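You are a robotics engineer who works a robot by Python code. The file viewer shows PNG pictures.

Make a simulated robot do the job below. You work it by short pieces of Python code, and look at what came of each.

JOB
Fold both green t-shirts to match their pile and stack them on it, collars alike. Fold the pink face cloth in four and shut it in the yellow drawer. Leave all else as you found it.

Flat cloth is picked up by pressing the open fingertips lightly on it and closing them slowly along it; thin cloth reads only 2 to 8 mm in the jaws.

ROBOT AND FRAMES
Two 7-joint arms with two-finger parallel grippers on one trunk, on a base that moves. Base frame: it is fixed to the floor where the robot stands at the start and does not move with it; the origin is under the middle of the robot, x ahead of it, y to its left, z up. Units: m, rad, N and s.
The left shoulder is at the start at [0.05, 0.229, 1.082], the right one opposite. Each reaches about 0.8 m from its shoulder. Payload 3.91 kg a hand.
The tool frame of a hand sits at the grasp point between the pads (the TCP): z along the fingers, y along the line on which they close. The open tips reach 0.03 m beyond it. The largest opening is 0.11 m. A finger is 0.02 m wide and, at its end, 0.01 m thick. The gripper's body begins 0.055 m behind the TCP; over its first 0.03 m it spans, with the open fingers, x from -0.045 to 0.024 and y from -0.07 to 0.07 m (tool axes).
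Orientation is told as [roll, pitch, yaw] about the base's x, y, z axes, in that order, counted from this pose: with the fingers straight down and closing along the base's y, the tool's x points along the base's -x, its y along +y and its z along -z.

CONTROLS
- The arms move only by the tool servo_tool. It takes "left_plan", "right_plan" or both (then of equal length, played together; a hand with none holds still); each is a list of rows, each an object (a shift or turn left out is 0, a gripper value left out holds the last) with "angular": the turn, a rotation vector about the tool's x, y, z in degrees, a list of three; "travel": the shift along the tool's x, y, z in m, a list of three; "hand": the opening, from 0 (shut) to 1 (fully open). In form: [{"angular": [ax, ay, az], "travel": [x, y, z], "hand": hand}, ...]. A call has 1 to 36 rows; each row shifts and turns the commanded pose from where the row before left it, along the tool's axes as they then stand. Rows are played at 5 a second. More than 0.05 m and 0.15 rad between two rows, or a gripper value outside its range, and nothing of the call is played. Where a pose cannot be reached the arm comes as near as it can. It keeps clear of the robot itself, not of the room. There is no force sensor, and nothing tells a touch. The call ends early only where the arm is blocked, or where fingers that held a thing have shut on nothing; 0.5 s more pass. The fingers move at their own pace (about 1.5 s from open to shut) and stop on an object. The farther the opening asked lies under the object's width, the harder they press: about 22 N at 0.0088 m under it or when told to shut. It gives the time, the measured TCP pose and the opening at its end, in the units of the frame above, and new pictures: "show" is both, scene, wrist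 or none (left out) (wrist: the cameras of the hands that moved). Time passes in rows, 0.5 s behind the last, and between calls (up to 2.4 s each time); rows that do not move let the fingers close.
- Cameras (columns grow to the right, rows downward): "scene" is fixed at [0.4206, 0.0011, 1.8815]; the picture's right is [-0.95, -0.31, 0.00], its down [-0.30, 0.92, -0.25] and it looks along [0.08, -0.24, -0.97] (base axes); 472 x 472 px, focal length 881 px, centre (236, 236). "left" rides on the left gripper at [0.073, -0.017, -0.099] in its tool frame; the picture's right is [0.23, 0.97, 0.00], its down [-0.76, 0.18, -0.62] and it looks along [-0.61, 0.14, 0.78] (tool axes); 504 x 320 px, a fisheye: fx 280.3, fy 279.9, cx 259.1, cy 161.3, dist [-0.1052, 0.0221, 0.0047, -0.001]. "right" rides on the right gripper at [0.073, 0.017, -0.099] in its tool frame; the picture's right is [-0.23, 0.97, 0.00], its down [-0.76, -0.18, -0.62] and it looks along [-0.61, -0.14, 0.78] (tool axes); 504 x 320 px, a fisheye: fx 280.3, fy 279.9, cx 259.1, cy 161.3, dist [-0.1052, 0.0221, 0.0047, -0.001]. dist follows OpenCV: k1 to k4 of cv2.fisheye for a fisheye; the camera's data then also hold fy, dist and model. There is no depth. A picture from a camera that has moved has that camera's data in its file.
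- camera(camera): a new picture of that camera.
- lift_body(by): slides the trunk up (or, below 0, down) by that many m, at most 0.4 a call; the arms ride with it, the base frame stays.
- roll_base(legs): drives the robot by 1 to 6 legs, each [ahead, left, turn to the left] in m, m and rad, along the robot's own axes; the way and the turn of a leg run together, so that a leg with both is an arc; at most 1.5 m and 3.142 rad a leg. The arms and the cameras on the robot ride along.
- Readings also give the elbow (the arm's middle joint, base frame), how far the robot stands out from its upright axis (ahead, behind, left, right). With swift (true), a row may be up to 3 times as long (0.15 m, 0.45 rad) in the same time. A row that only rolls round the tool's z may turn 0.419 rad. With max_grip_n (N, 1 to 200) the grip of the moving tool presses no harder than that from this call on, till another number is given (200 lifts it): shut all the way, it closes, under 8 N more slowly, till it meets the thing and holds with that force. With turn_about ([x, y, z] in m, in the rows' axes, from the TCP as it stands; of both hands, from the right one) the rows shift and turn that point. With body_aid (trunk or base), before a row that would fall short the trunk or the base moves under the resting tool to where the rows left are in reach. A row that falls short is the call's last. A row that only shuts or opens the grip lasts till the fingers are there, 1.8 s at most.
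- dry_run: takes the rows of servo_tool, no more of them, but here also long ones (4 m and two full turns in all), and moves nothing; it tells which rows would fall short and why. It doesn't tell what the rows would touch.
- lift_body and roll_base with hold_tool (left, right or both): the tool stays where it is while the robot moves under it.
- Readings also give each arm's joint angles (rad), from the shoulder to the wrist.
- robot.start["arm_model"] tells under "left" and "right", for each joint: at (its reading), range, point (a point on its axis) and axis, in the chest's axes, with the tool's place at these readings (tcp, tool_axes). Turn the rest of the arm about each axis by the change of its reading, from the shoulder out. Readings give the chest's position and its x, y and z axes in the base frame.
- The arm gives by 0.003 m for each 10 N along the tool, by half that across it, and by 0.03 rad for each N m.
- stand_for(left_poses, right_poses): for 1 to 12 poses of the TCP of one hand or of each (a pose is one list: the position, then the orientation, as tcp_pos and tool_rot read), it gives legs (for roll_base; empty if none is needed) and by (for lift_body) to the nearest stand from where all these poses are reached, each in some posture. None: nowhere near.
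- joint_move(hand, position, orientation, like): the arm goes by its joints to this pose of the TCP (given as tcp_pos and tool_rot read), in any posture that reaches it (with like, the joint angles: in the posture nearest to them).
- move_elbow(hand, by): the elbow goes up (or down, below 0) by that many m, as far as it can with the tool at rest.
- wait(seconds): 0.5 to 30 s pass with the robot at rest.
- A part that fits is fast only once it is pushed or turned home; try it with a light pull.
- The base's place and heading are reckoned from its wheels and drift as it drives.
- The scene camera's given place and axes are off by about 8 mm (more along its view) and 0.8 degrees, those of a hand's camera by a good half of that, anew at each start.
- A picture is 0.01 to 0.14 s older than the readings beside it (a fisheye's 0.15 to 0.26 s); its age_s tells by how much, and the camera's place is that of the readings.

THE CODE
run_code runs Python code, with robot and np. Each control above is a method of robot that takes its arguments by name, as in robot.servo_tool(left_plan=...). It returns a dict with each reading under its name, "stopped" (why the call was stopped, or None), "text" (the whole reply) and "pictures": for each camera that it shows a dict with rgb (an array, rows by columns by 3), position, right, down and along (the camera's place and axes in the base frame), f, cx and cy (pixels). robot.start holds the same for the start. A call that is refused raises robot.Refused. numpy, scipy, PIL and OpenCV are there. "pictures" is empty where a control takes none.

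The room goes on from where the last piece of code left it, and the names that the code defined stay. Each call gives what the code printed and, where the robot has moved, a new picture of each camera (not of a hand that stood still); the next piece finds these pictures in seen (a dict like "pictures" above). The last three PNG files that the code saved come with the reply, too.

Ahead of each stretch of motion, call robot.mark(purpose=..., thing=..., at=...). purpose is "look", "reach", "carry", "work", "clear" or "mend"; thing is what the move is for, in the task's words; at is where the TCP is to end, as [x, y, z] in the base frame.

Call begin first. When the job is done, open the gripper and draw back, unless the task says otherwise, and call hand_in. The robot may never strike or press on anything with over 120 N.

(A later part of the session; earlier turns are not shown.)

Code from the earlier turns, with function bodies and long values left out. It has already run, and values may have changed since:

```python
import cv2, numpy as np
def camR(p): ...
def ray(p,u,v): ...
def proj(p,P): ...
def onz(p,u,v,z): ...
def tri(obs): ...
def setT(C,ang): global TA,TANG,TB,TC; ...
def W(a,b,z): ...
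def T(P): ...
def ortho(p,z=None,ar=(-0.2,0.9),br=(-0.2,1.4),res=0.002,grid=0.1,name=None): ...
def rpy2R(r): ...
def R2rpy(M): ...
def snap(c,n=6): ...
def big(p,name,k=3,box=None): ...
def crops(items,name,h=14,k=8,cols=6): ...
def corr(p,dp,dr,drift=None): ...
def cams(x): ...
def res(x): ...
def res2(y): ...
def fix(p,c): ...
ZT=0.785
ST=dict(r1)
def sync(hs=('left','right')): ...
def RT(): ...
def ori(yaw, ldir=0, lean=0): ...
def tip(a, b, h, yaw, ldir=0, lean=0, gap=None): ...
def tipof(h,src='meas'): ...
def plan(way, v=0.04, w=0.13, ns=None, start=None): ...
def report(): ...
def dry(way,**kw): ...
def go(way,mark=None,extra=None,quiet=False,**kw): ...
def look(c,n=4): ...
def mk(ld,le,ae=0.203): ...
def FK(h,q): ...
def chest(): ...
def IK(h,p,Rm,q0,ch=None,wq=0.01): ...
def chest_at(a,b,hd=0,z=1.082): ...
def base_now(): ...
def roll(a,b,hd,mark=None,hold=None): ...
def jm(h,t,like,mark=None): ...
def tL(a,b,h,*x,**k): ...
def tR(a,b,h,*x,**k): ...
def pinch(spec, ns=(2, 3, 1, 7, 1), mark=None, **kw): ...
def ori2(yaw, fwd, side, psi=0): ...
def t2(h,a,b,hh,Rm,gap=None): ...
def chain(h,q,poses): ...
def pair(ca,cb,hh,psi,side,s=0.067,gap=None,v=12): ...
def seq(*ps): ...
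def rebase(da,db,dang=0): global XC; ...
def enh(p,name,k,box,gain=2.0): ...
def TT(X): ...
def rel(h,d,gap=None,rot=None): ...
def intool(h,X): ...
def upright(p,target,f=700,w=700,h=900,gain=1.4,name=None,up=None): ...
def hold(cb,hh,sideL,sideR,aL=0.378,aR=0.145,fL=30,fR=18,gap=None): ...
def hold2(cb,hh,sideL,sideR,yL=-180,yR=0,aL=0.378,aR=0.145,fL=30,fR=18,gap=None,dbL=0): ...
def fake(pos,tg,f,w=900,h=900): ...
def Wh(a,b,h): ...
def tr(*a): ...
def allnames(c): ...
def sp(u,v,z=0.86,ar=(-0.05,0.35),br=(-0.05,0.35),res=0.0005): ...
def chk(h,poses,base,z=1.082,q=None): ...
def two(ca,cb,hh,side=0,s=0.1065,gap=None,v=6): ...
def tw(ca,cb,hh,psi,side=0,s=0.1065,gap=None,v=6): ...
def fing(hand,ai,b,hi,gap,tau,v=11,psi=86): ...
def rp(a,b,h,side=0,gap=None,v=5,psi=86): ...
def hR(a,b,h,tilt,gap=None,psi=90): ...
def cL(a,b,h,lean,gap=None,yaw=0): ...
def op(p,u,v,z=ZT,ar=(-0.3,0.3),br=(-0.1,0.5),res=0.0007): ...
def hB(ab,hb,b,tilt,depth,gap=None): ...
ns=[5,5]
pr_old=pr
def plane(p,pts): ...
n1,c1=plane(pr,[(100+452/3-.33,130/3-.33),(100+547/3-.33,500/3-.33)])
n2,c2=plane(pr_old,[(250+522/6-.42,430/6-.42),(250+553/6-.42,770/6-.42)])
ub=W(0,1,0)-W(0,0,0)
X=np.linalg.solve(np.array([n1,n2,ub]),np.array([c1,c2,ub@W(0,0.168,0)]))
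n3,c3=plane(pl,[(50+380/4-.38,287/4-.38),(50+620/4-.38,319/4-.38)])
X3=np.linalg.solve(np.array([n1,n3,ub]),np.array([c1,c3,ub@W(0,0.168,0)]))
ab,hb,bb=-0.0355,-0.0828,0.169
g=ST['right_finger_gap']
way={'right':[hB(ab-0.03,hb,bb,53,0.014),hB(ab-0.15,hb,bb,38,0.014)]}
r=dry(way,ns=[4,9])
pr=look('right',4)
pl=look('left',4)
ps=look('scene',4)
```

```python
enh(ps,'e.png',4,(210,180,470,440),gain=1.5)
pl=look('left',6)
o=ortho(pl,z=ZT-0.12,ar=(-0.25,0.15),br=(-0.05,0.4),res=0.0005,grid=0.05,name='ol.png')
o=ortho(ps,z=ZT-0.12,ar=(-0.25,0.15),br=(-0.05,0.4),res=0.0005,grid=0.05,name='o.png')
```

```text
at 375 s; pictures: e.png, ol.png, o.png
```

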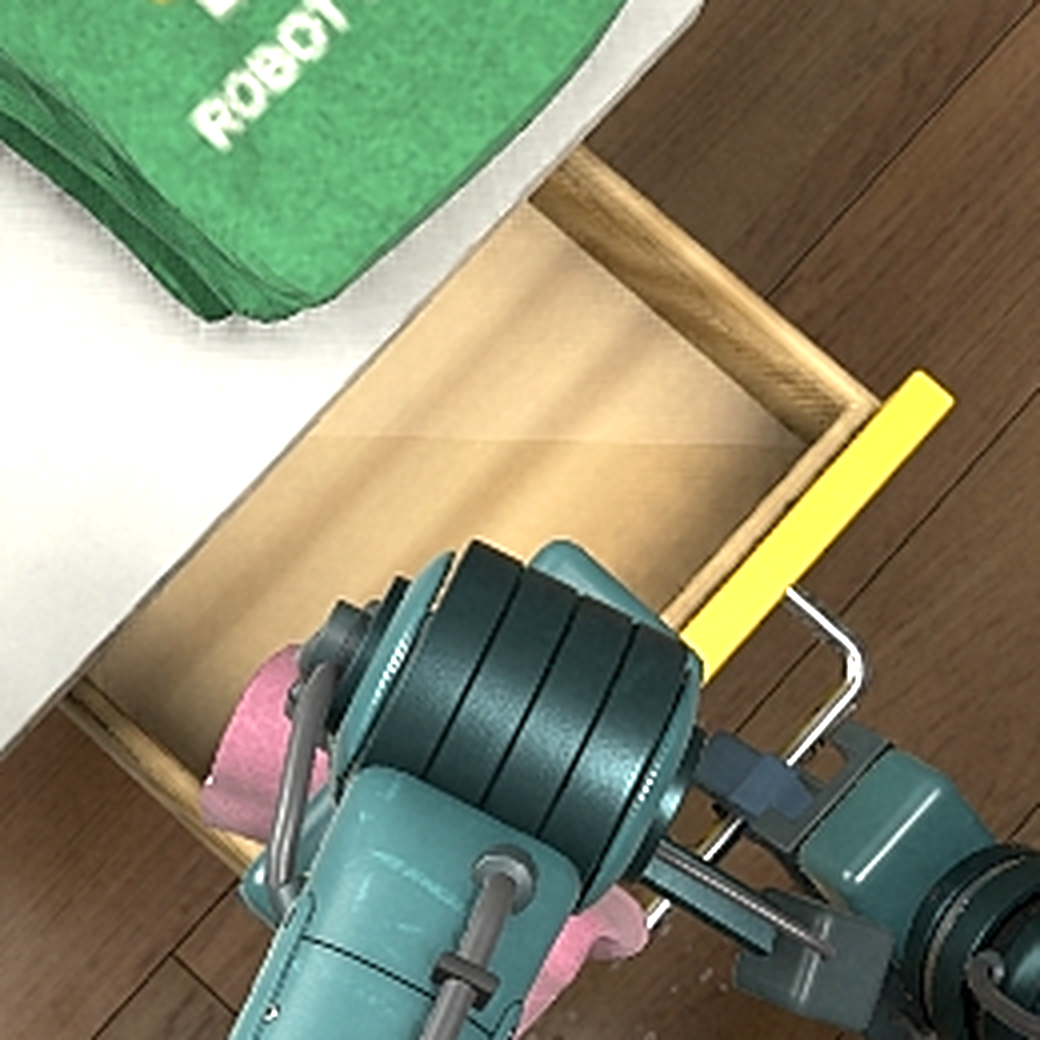

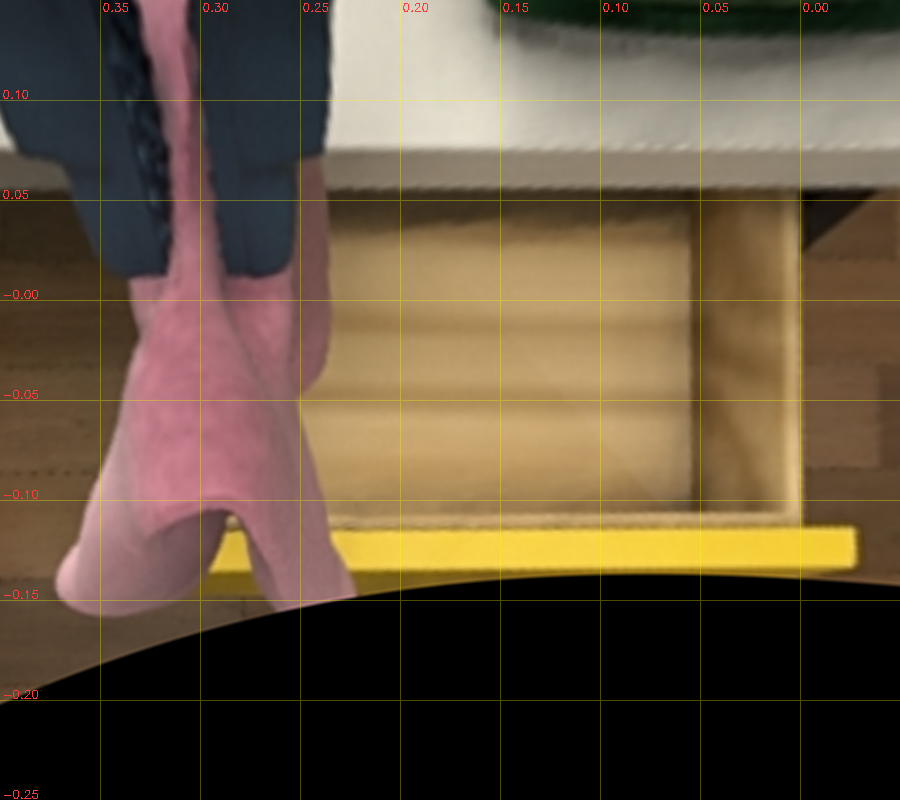

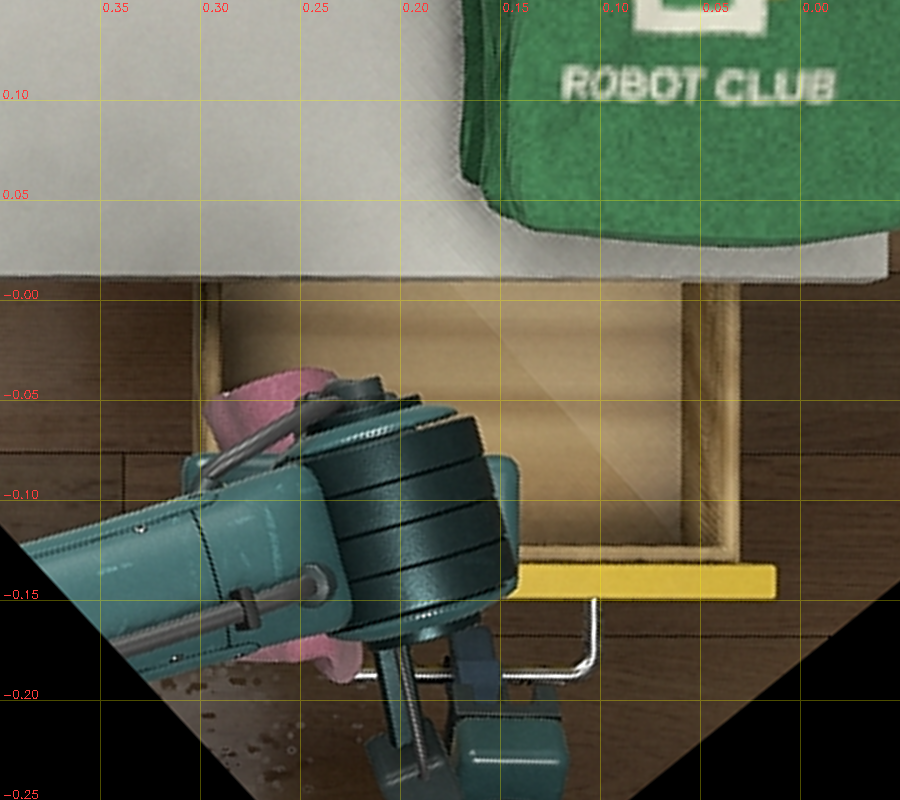

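```python
kw=dict(z=ZT-0.12,ar=(-0.25,0.15),br=(-0.05,0.4),res=0.0005)
print('rim inner corner'); tr(op(pl,785,513,**kw),op(ps,720,547,**kw))
print('front top corner'); tr(op(pl,856,528,**kw),op(ps,776,565,**kw))
print('floor line'); tr(op(pl,692,400,**kw),op(ps,682,400,**kw))
for h in (-0.035,-0.04): print('left wall',TT(onz(*op(ps,221,350,**kw),ZT+h)),TT(onz(*op(ps,203,350,**kw),ZT+h)))
for d,tl in [(0.21,30),(0.22,25),(0.24,22)]:
    r=dry({'right':[hB(ab-d,hb,0.166,tl,0.014)]},ns=[6]); print(d,r['text'][:200])
```

```text
rim inner corner
[-0.124  0.067 -0.028] ([0.0011, 0.0011],)
front top corner
[-0.131  0.043 -0.022] ([0.0003, 0.0003],)
floor line
[-0.052  0.06  -0.112] ([0.0019, 0.0019],)
left wall [-0.031  0.297 -0.035] [-0.031  0.305 -0.035]
left wall [-0.031  0.297 -0.04 ] [-0.031  0.305 -0.04 ]
6 rows: every row is in reach
0.21 every row is in reach
6 rows: every row is in reach
0.22 every row is in reach
6 rows: every row is in reach
0.24 every row is in reach
at 375 s; pictures: scene
```

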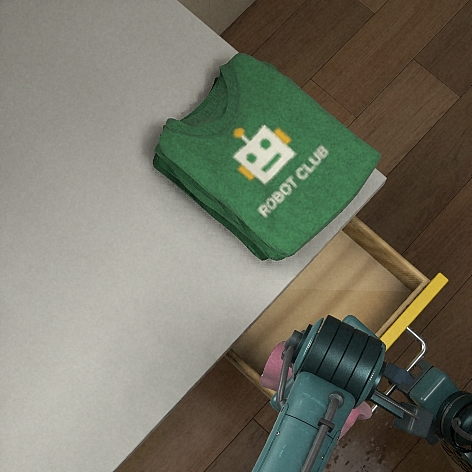

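```python
way={'right':[hB(ab-0.18,hb+0.001,0.1662,35,0.014),hB(ab-0.21,hb+0.001,0.1656,32,0.014)],
     'left':[cL(-0.098,0.20,0.14,10),cL(-0.09,0.10,0.12,22)]}
ns=[4,4]
r=dry(way,ns=ns); print(r['text'][:300])
lay={'left':[cL(-0.09,0.02,0.10,30),cL(-0.09,0.02,0.055,32),cL(-0.09,0.075,0.025,32),cL(-0.09,0.125,-0.018,28),cL(-0.09,0.16,-0.06,20),cL(-0.09,0.185,-0.10,12)]}
both={'left':way['left']+lay['left'],'right':way['right']+[way['right'][-1]]*6}
r2=dry(both,ns=ns+[3,3,3,4,3,3]); print(r2['text'][:600])
if 'every row' in r['text']:
    go(way,ns=ns,mark=('work','yellow drawer','right'))
    pl=look('left',4); ps=look('scene',4)
    o=ortho(pl,z=ZT-0.028,ar=(-0.25,0.1),br=(-0.1,0.35),res=0.0005,grid=0.05,name='ol.png')
    o=ortho(ps,z=ZT-0.028,ar=(-0.25,0.1),br=(-0.1,0.35),res=0.0005,grid=0.05,name='o.png')
```

```text
8 rows: every row is in reach
every row is in reach
27 rows: every row is in reach
every row is in reach
8 rows
left tip [-0.0908  0.0999  0.1203] cmd [-0.09  0.1   0.12] roterr 0.002 gap 0.007 q [1.934, 0.035, -1.904, 1.513, 2.066, -0.922, 1.307] elb [-0.17  0.46  1.18]
right tip [-0.2396  0.1659 -0.0991] cmd [-0.2381  0.1656 -0.1007] roterr 0.013 gap 0.0097 q [1.018, 0.415, -2.077, 2.325, 0.209, -1.747, 0.503] elb [-0.22 -0.1   0.92]
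t 377.7 stopped None base [-0.51    0.2381] 0.4 chest z 1.0799
at 378 s; pictures: scene, right, left, ol.png, o.png
```

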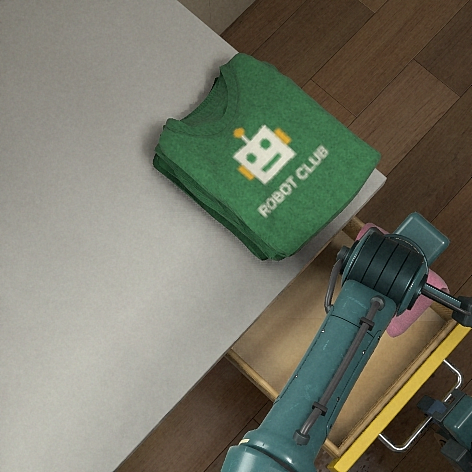

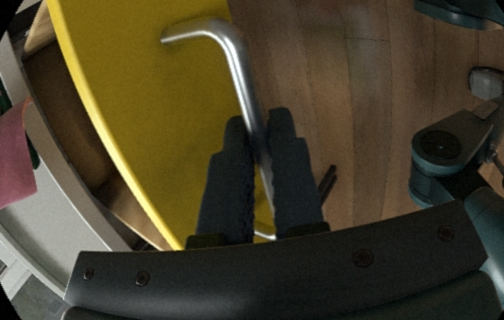

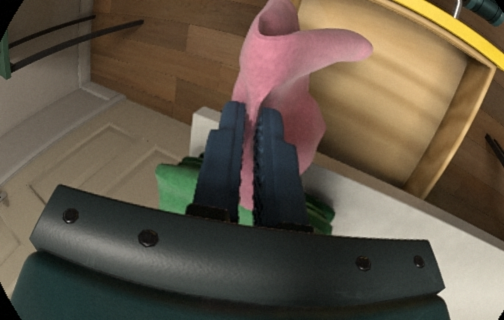

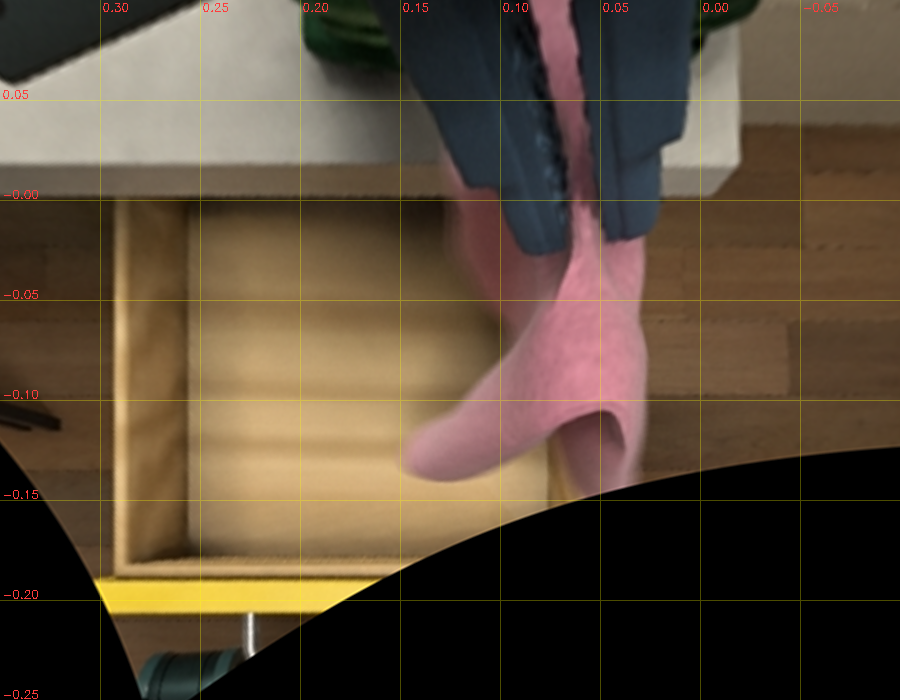

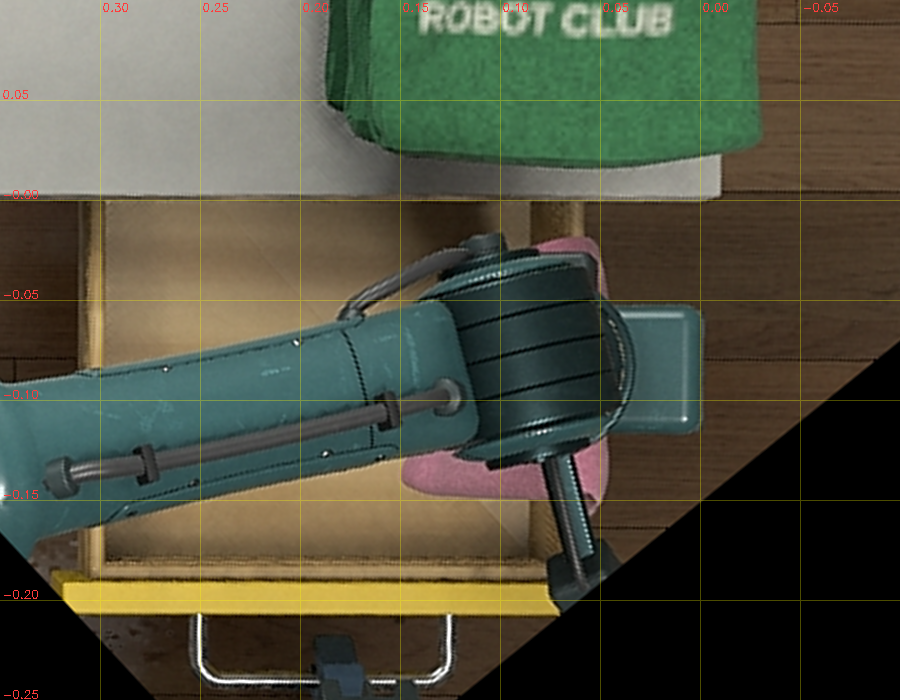

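```python
pl=look('left',6); ps=look('scene',6); pr=look('right',4)
kw=dict(z=ZT-0.028,ar=(-0.25,0.1),br=(-0.1,0.35),res=0.0005)
o=ortho(pl,grid=0.05,name='ol.png',**kw)
o=ortho(ps,grid=0.05,name='o.png',**kw)
ur=upright(pr,W(-0.09,0.10,ZT+0.01),f=500,w=700,h=600,name='ur.png',gain=1.8)
tr(op(pl,405,460,**kw),op(ps,402,475,**kw))
```

```text
[-0.134  0.149 -0.02 ] ([0.0036, 0.0036],)
at 380 s; pictures: ol.png, o.png, ur.png
```

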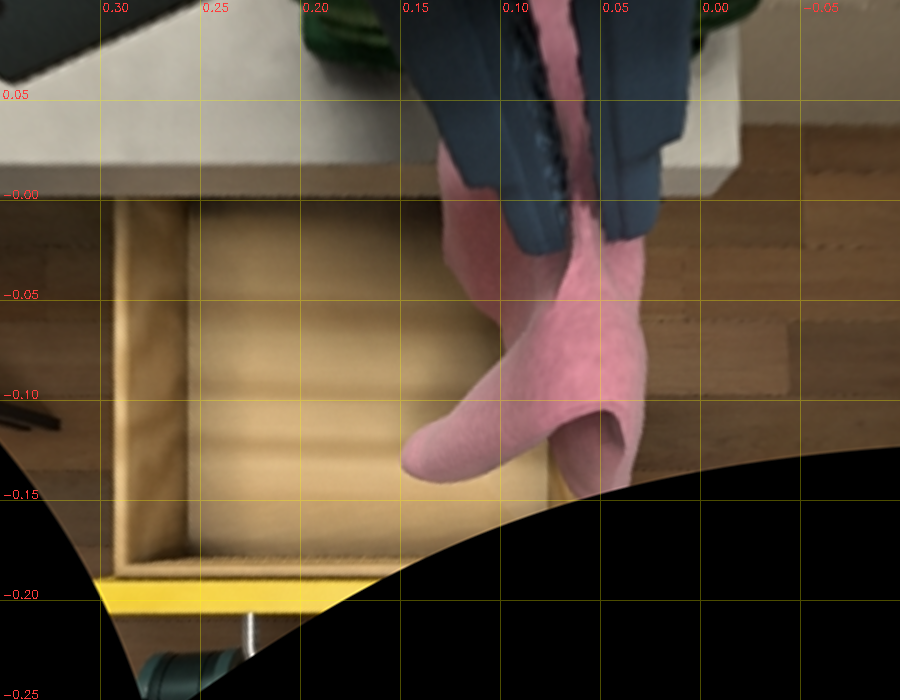

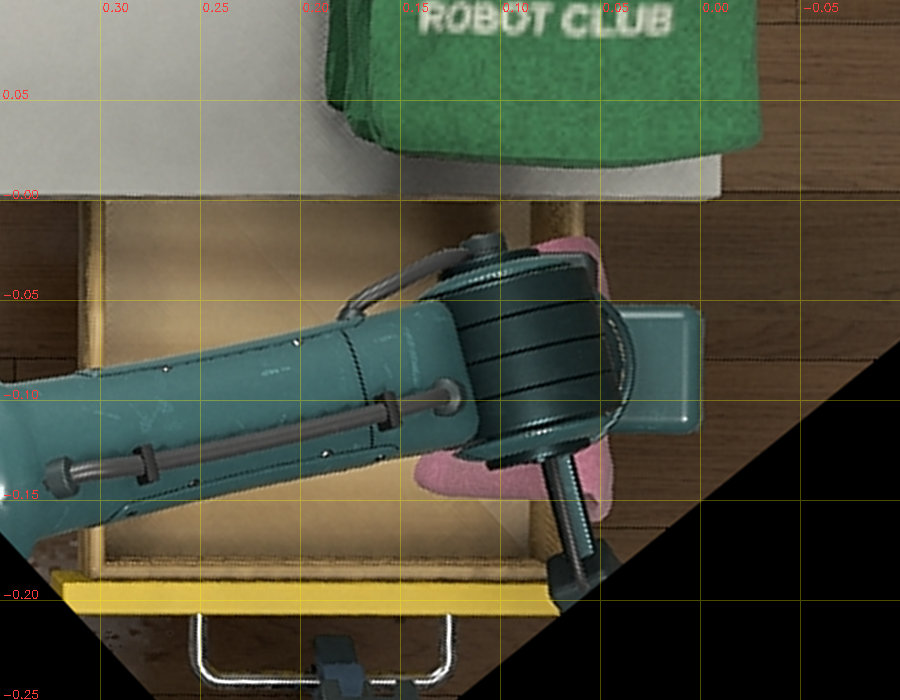

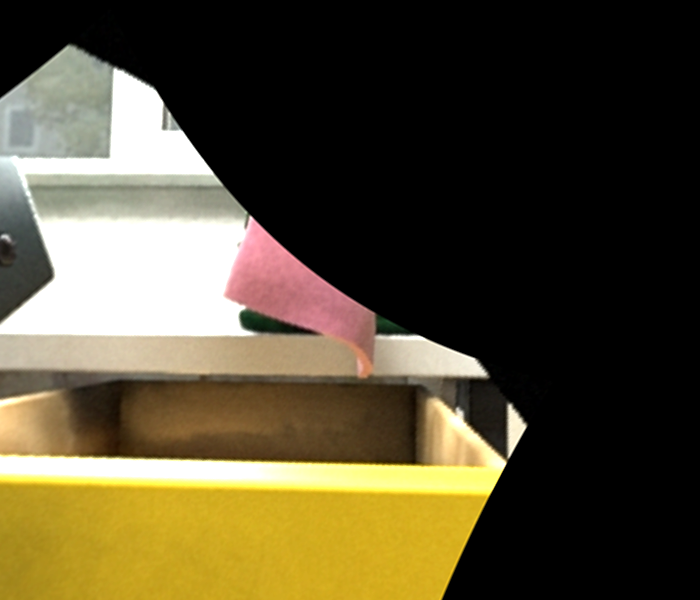

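```python
tr(op(pl,405,460,**kw),(ur,225,295))
way={'left':[cL(-0.088,0.02,0.108,24),cL(-0.088,-0.002,0.075,22),cL(-0.088,0.0,0.048,22)]}
ns=[4,3,2]
r=dry(way,ns=ns); print(r['text'][:300])
if 'every row' in r['text']:
    go(way,ns=ns,mark=('carry','pink face cloth'))
    pl=look('left',4); ps=look('scene',4); pr=look('right',4)
    o=ortho(pl,grid=0.05,name='ol.png',**kw)
    ur=upright(pr,W(-0.09,0.07,ZT-0.01),f=500,w=700,h=600,name='ur.png',gain=1.8)
```

```text
[-0.134  0.146  0.01 ] ([0.0004, 0.0004],)
9 rows: every row is in reach
every row is in reach
9 rows
left tip [-0.0885  0.0005  0.0479] cmd [-0.088 -0.     0.048] roterr 0.006 gap 0.007 q [1.745, -0.309, -1.965, 1.114, 2.056, -0.88, 1.262] elb [-0.18  0.36  1.12]
right tip [-0.2399  0.1659 -0.0991] cmd [-0.2381  0.1656 -0.1007] roterr 0.015 gap 0.0097 q [1.018, 0.415, -2.077, 2.325, 0.211, -1.747, 0.503] elb [-0.22 -0.1   0.92]
t 382.7 stopped None base [-0.51    0.2381] 0.4 chest z 1.08
at 383 s; pictures: scene, left, ol.png, ur.png
```

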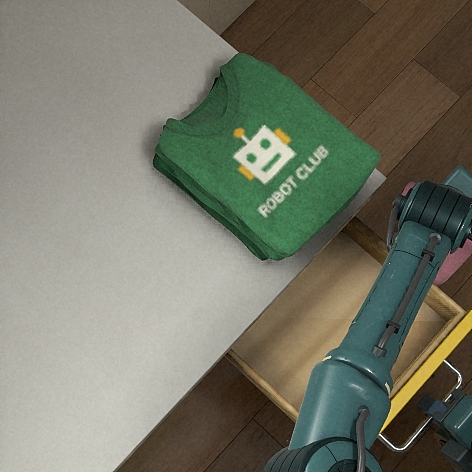

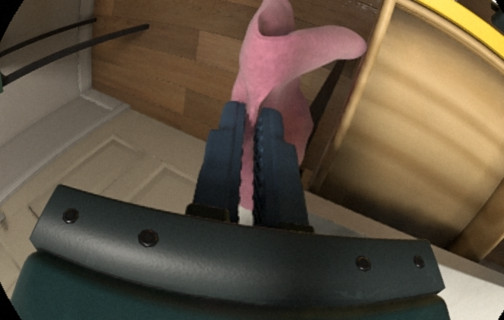

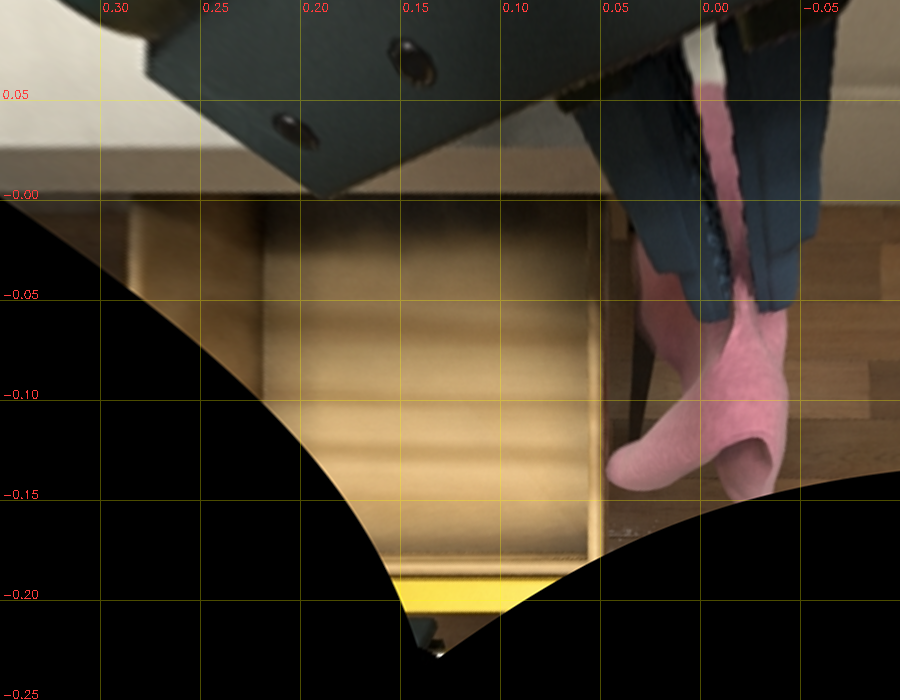

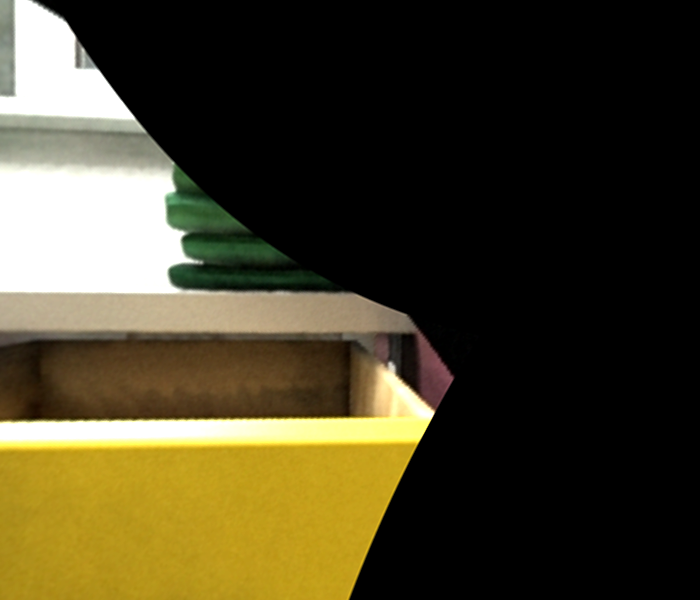

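```python
way={'left':[cL(-0.088,0.06,0.026,30),cL(-0.088,0.118,-0.016,35)]}
ns=[5,5]
r=dry(way,ns=ns); print(r['text'][:300])
if 'every row' in r['text']:
    go(way,ns=ns,mark=('carry','pink face cloth'))
    pl=look('left',4); ps=look('scene',4); pr=look('right',4)
    o=ortho(pl,grid=0.05,name='ol.png',**kw)
    o=ortho(ps,grid=0.05,name='o.png',**kw)
    ur=upright(pr,W(-0.09,0.09,ZT-0.01),f=500,w=700,h=600,name='ur.png',gain=1.8)
```

```text
10 rows: every row is in reach
every row is in reach
10 rows
left tip [-0.088   0.1181 -0.0158] cmd [-0.088  0.118 -0.016] roterr 0.004 gap 0.007 q [1.637, 0.154, -2.08, 1.583, 1.873, -0.48, 1.215] elb [-0.15  0.5   1.09]
right tip [-0.24    0.1659 -0.0992] cmd [-0.2381  0.1656 -0.1007] roterr 0.014 gap 0.0097 q [1.018, 0.419, -2.079, 2.325, 0.209, -1.74, 0.503] elb [-0.22 -0.1   0.92]
t 385.6 stopped None base [-0.51   0.238] 0.4 chest z 1.0804
at 386 s; pictures: scene, left, ol.png, o.png, ur.png
```

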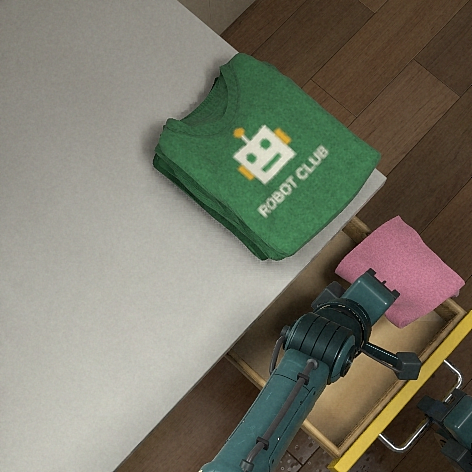

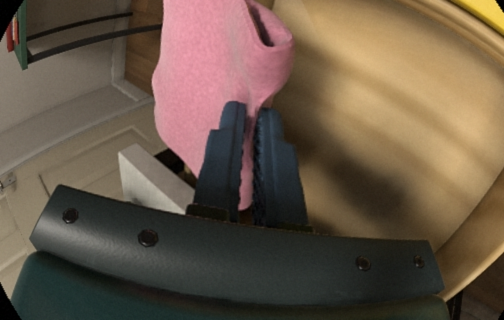

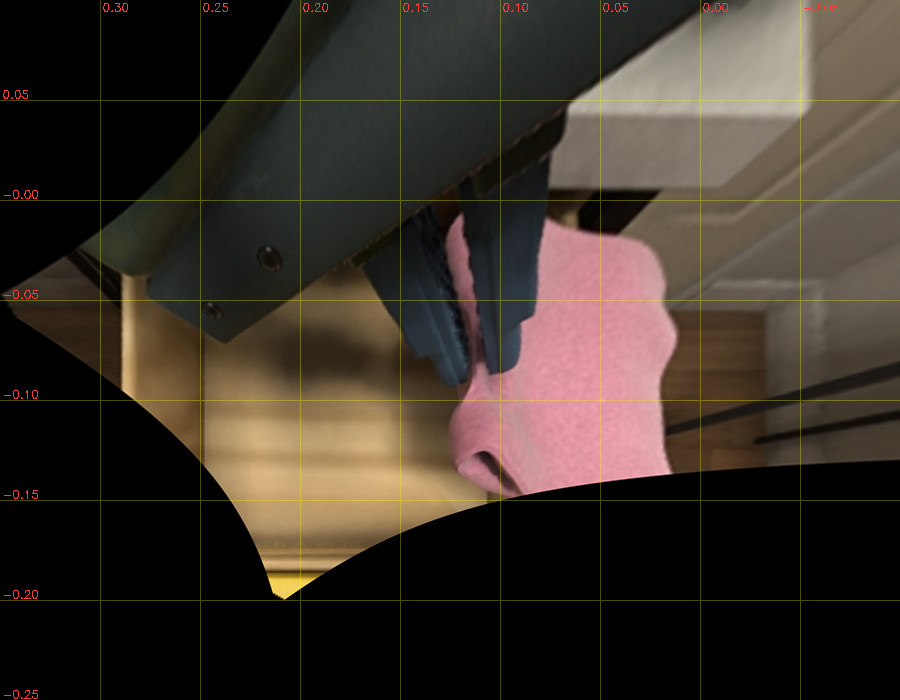

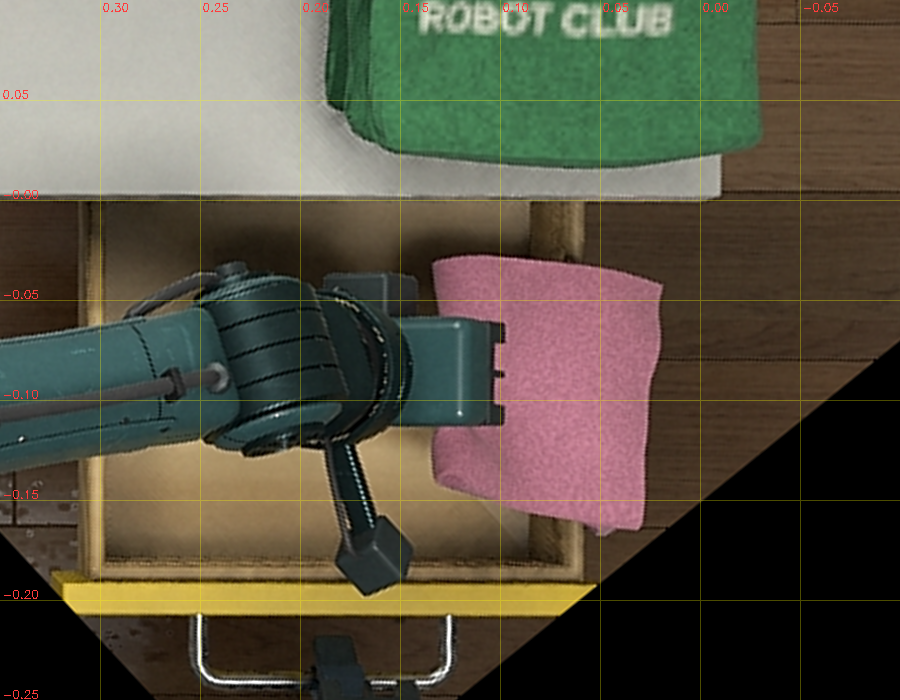

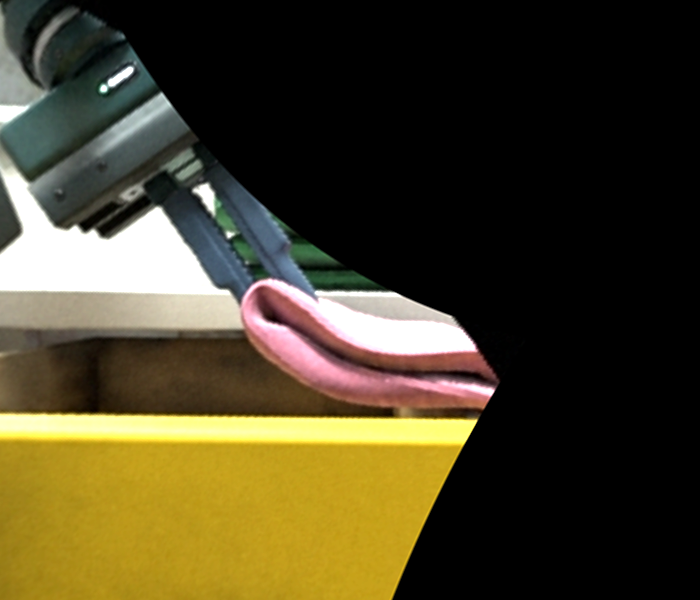

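```python
way={'left':[cL(-0.088,0.148,-0.060,30),cL(-0.088,0.170,-0.085,22),cL(-0.088,0.186,-0.094,15)]}
ns=[4,3,3]
r=dry(way,ns=ns); print(r['text'][:300])
if 'every row' in r['text']:
    go(way,ns=ns,mark=('carry','pink face cloth'))
    pl=look('left',4); ps=look('scene',4); pr=look('right',4)
    kw=dict(z=ZT-0.10,ar=(-0.25,0.1),br=(-0.05,0.35),res=0.0005)
    o=ortho(pl,grid=0.05,name='ol.png',**kw)
    o=ortho(ps,grid=0.05,name='o.png',**kw)
    ur=upright(pr,W(-0.09,0.18,ZT-0.01),f=500,w=700,h=600,name='ur.png',gain=1.8)
```

```text
10 rows: every row is in reach
every row is in reach
10 rows
left tip [-0.0883  0.1858 -0.093 ] cmd [-0.088  0.186 -0.094] roterr 0.006 gap 0.0065 q [1.621, 0.072, -2.227, 1.515, 1.752, -0.661, 1.332] elb [-0.15  0.48  1.08]
right tip [-0.24    0.1659 -0.0992] cmd [-0.2381  0.1656 -0.1007] roterr 0.014 gap 0.0097 q [1.019, 0.417, -2.079, 2.327, 0.209, -1.742, 0.503] elb [-0.22 -0.1   0.92]
t 388.1 stopped None base [-0.51    0.2381] 0.4 chest z 1.08
at 388 s; pictures: scene, left, ol.png, o.png, ur.png
```

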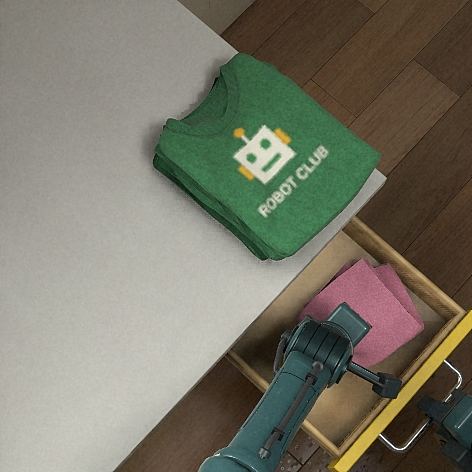

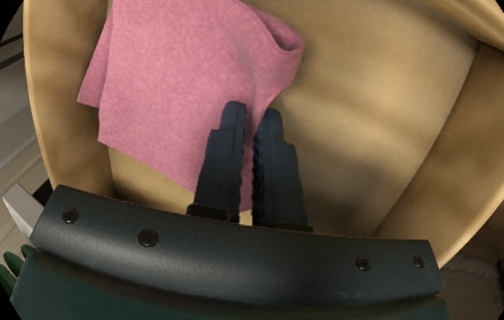

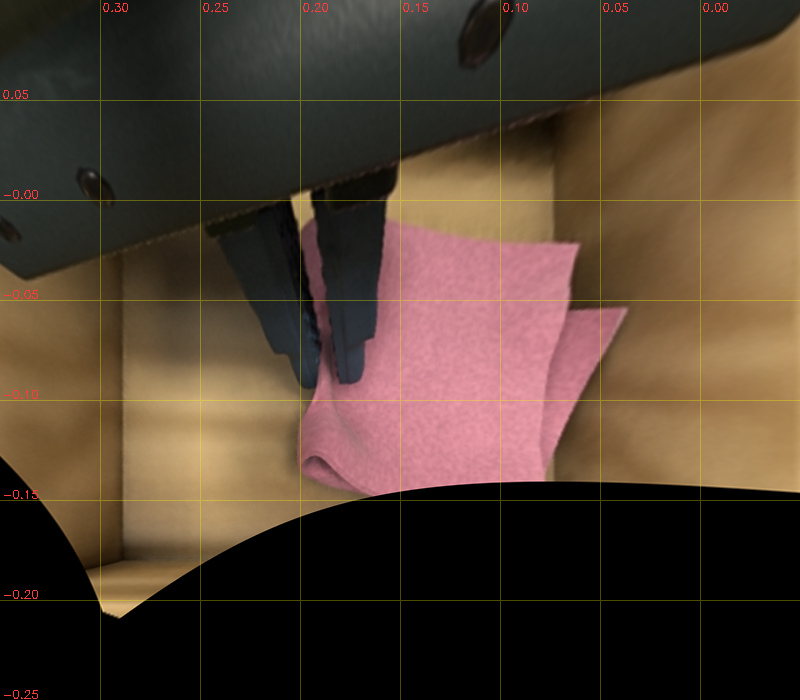

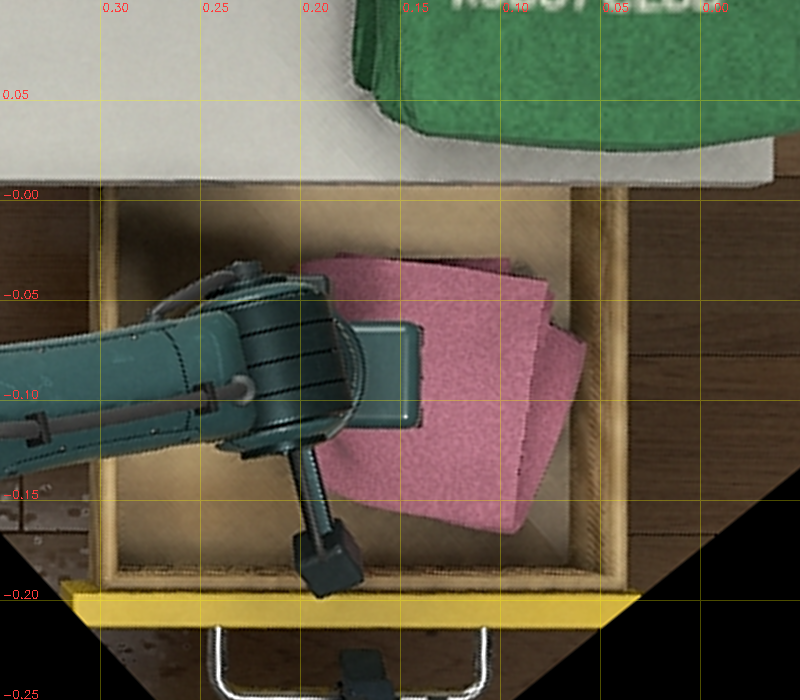

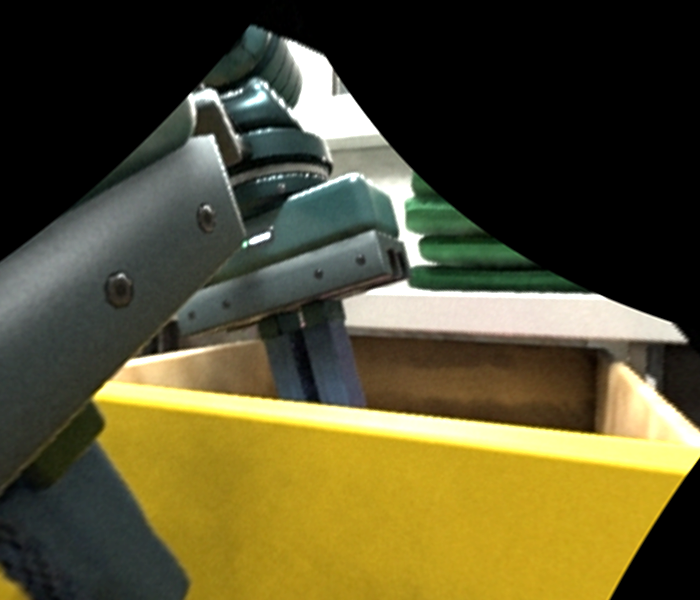

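```python
pl=look('left',10); ps=look('scene',14)
enh(ps,'e.png',7,(290,235,440,385),gain=1.6)
enh(pl,'e2.png',4,(50,0,330,240),gain=1.3)
for nm,l,s in [('inner corner',(627,308),(586,344)),('top corner',(579,243),(547,282))]:
    print(nm); tr(op(pl,*l,**kw),op(ps,*s,**kw))
print(TT(pl['position']))
```

```text
inner corner
[-0.072  0.064 -0.078] ([0.0009, 0.0009],)
top corner
[-0.042  0.082 -0.08 ] ([0.0002, 0.0002],)
[-0.16   0.207  0.034]
at 388 s; pictures: e.png, e2.png
```

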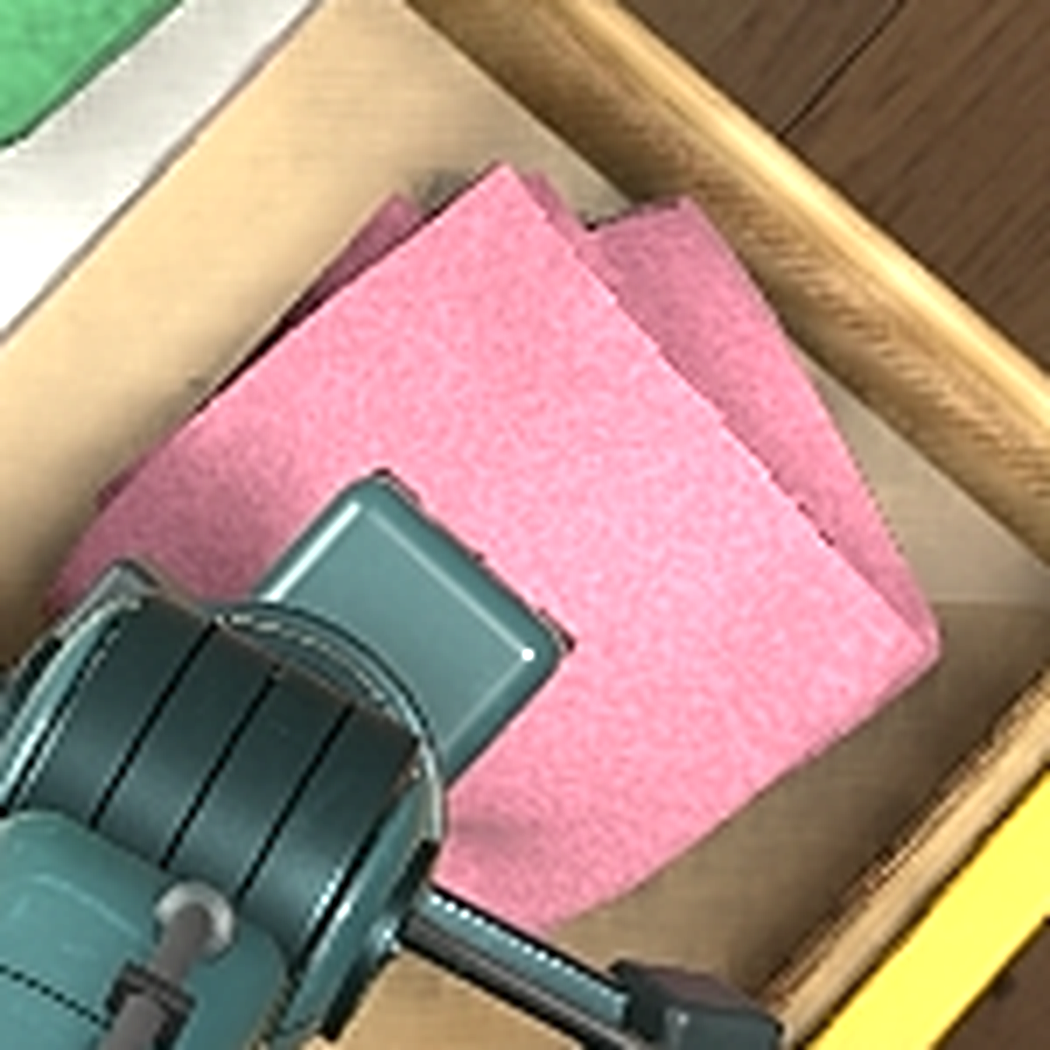

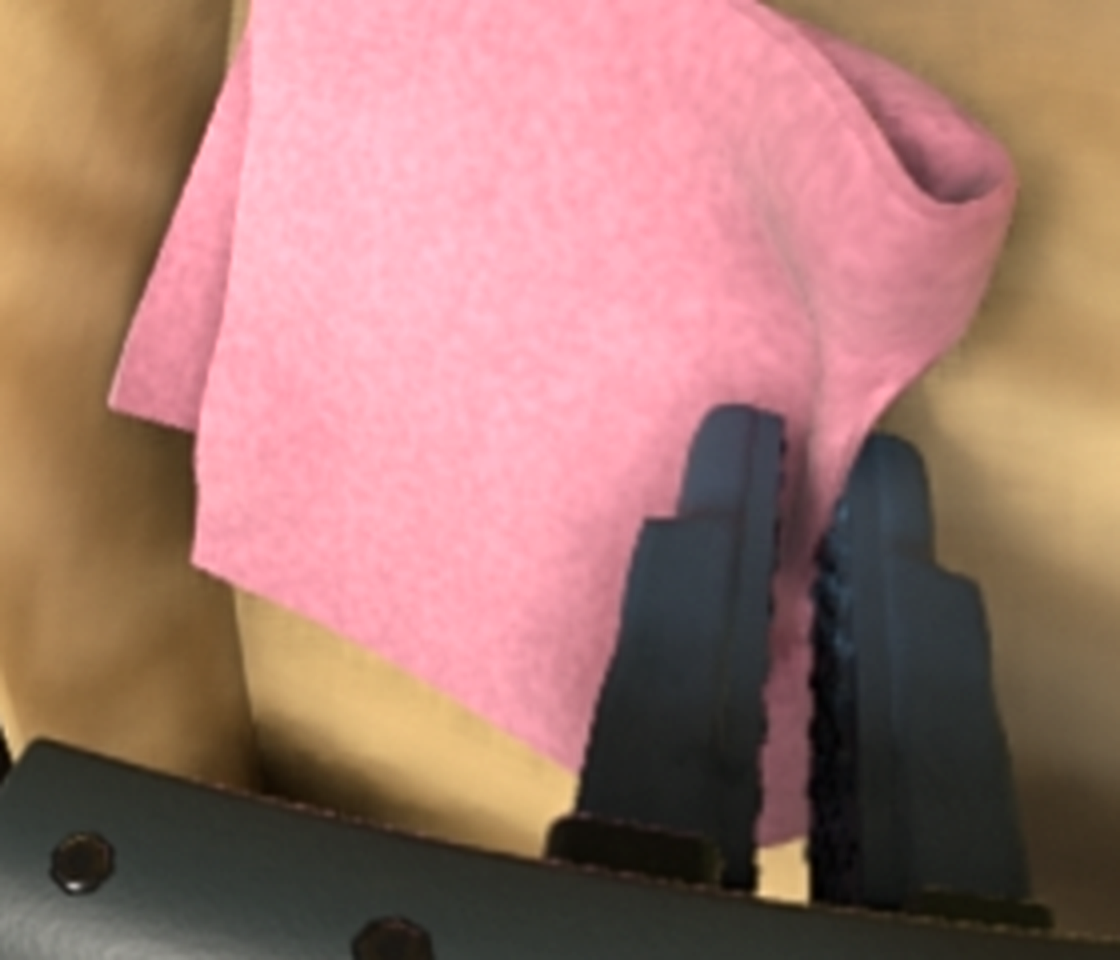

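```python
way={'left':[cL(-0.088,0.208,-0.095,5)]}
ns=[3]
r=dry(way,ns=ns); print(r['text'][:300])
if 'every row' in r['text']:
    go(way,ns=ns,mark=('carry','pink face cloth'))
    pl=look('left',4); ps=look('scene',6)
    o=ortho(pl,grid=0.05,name='ol.png',**kw)
    o=ortho(ps,grid=0.05,name='o.png',**kw)
    enh(ps,'e.png',7,(280,235,430,385),gain=1.4)
```

```text
3 rows: every row is in reach
every row is in reach
3 rows
left tip [-0.088  0.209 -0.094] cmd [-0.088  0.208 -0.095] roterr 0.003 gap 0.0065 q [1.628, 0.031, -2.217, 1.485, 1.724, -0.85, 1.375] elb [-0.15  0.46  1.09]
right tip [-0.24    0.1659 -0.0992] cmd [-0.2381  0.1656 -0.1007] roterr 0.014 gap 0.0097 q [1.019, 0.419, -2.079, 2.327, 0.209, -1.742, 0.503] elb [-0.22 -0.1   0.92]
t 389.1 stopped None base [-0.51    0.2381] 0.4 chest z 1.0801
at 389 s; pictures: scene, left, ol.png, o.png, e.png
```

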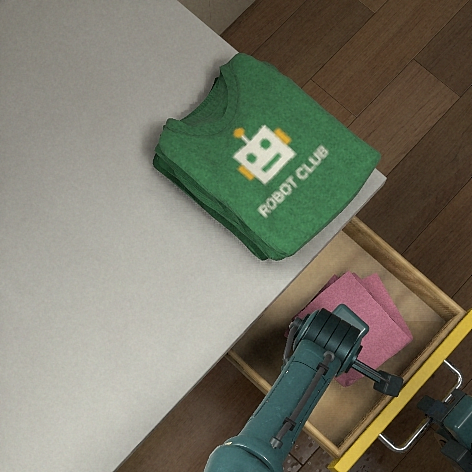

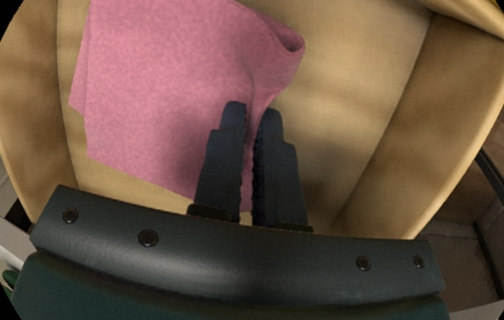

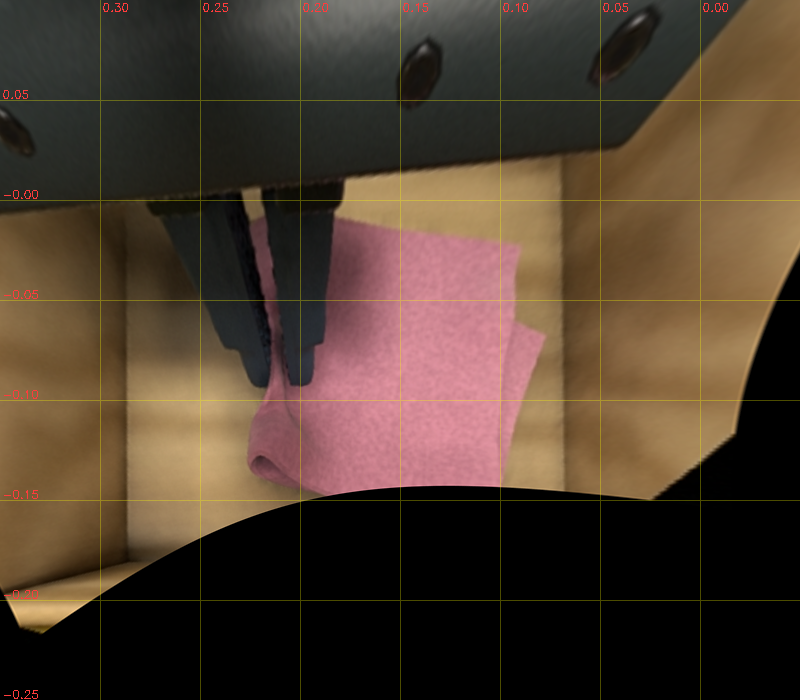

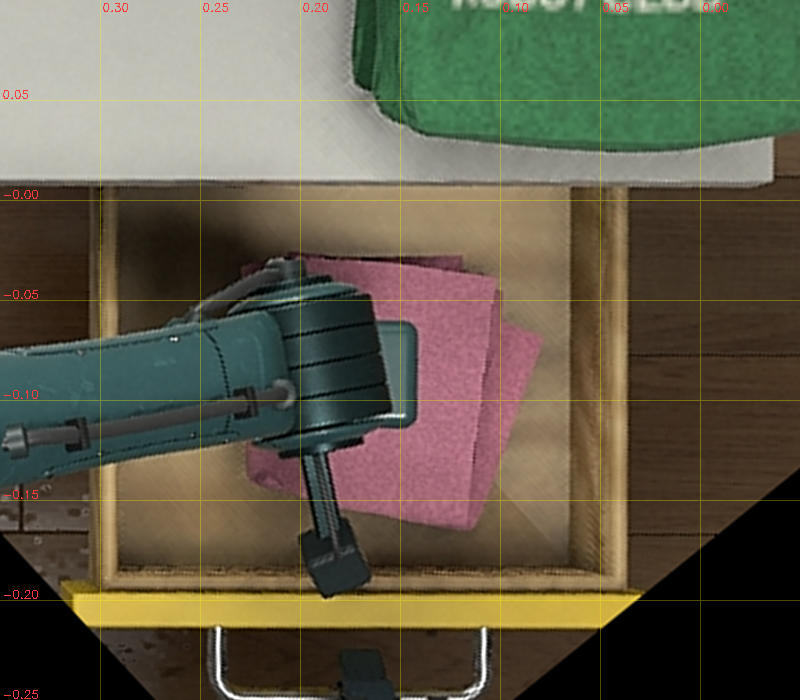

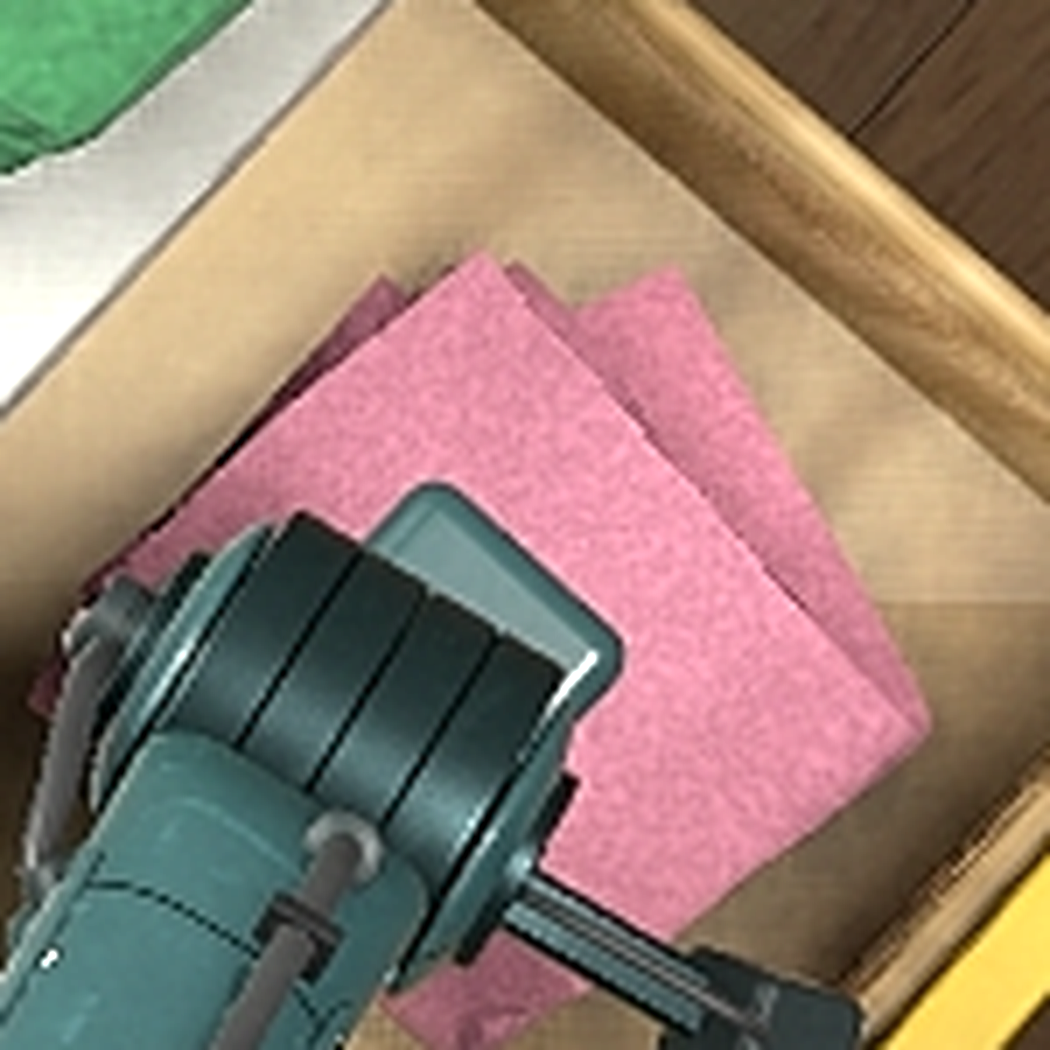

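```python
way={'left':[cL(-0.088,0.222,-0.090,5,gap=0.036),cL(-0.092,0.218,-0.05,5,gap=0.045),cL(-0.105,0.16,-0.03,8,gap=0.062,yaw=-55),tL(-0.114,0.115,-0.04,-108,-108,10,gap=0.073)]}
ns=[4,3,6,6]
r=dry(way,ns=ns); print(r['text'][:300])
if 'every row' in r['text']:
    go(way,ns=ns,mark=('mend','pink face cloth'))
    pl=look('left',6); ps=look('scene',6)
    o=ortho(pl,grid=0.05,name='ol.png',**kw)
    o=ortho(ps,grid=0.05,name='o.png',**kw)
```

```text
23 rows: every row is in reach
every row is in reach
23 rows
left tip [-0.1147  0.1147 -0.0394] cmd [-0.114  0.115 -0.04 ] roterr 0.004 gap 0.0732 q [1.567, -0.082, -1.96, 1.388, 1.728, -1.026, -0.471] elb [-0.16  0.43  1.07]
right tip [-0.2402  0.1659 -0.0992] cmd [-0.2381  0.1656 -0.1007] roterr 0.014 gap 0.0097 q [1.016, 0.419, -2.08, 2.321, 0.206, -1.738, 0.503] elb [-0.22 -0.1   0.92]
t 394.2 stopped None base [-0.51    0.2381] 0.4 chest z 1.0818
at 394 s; pictures: scene, left, ol.png, o.png
```

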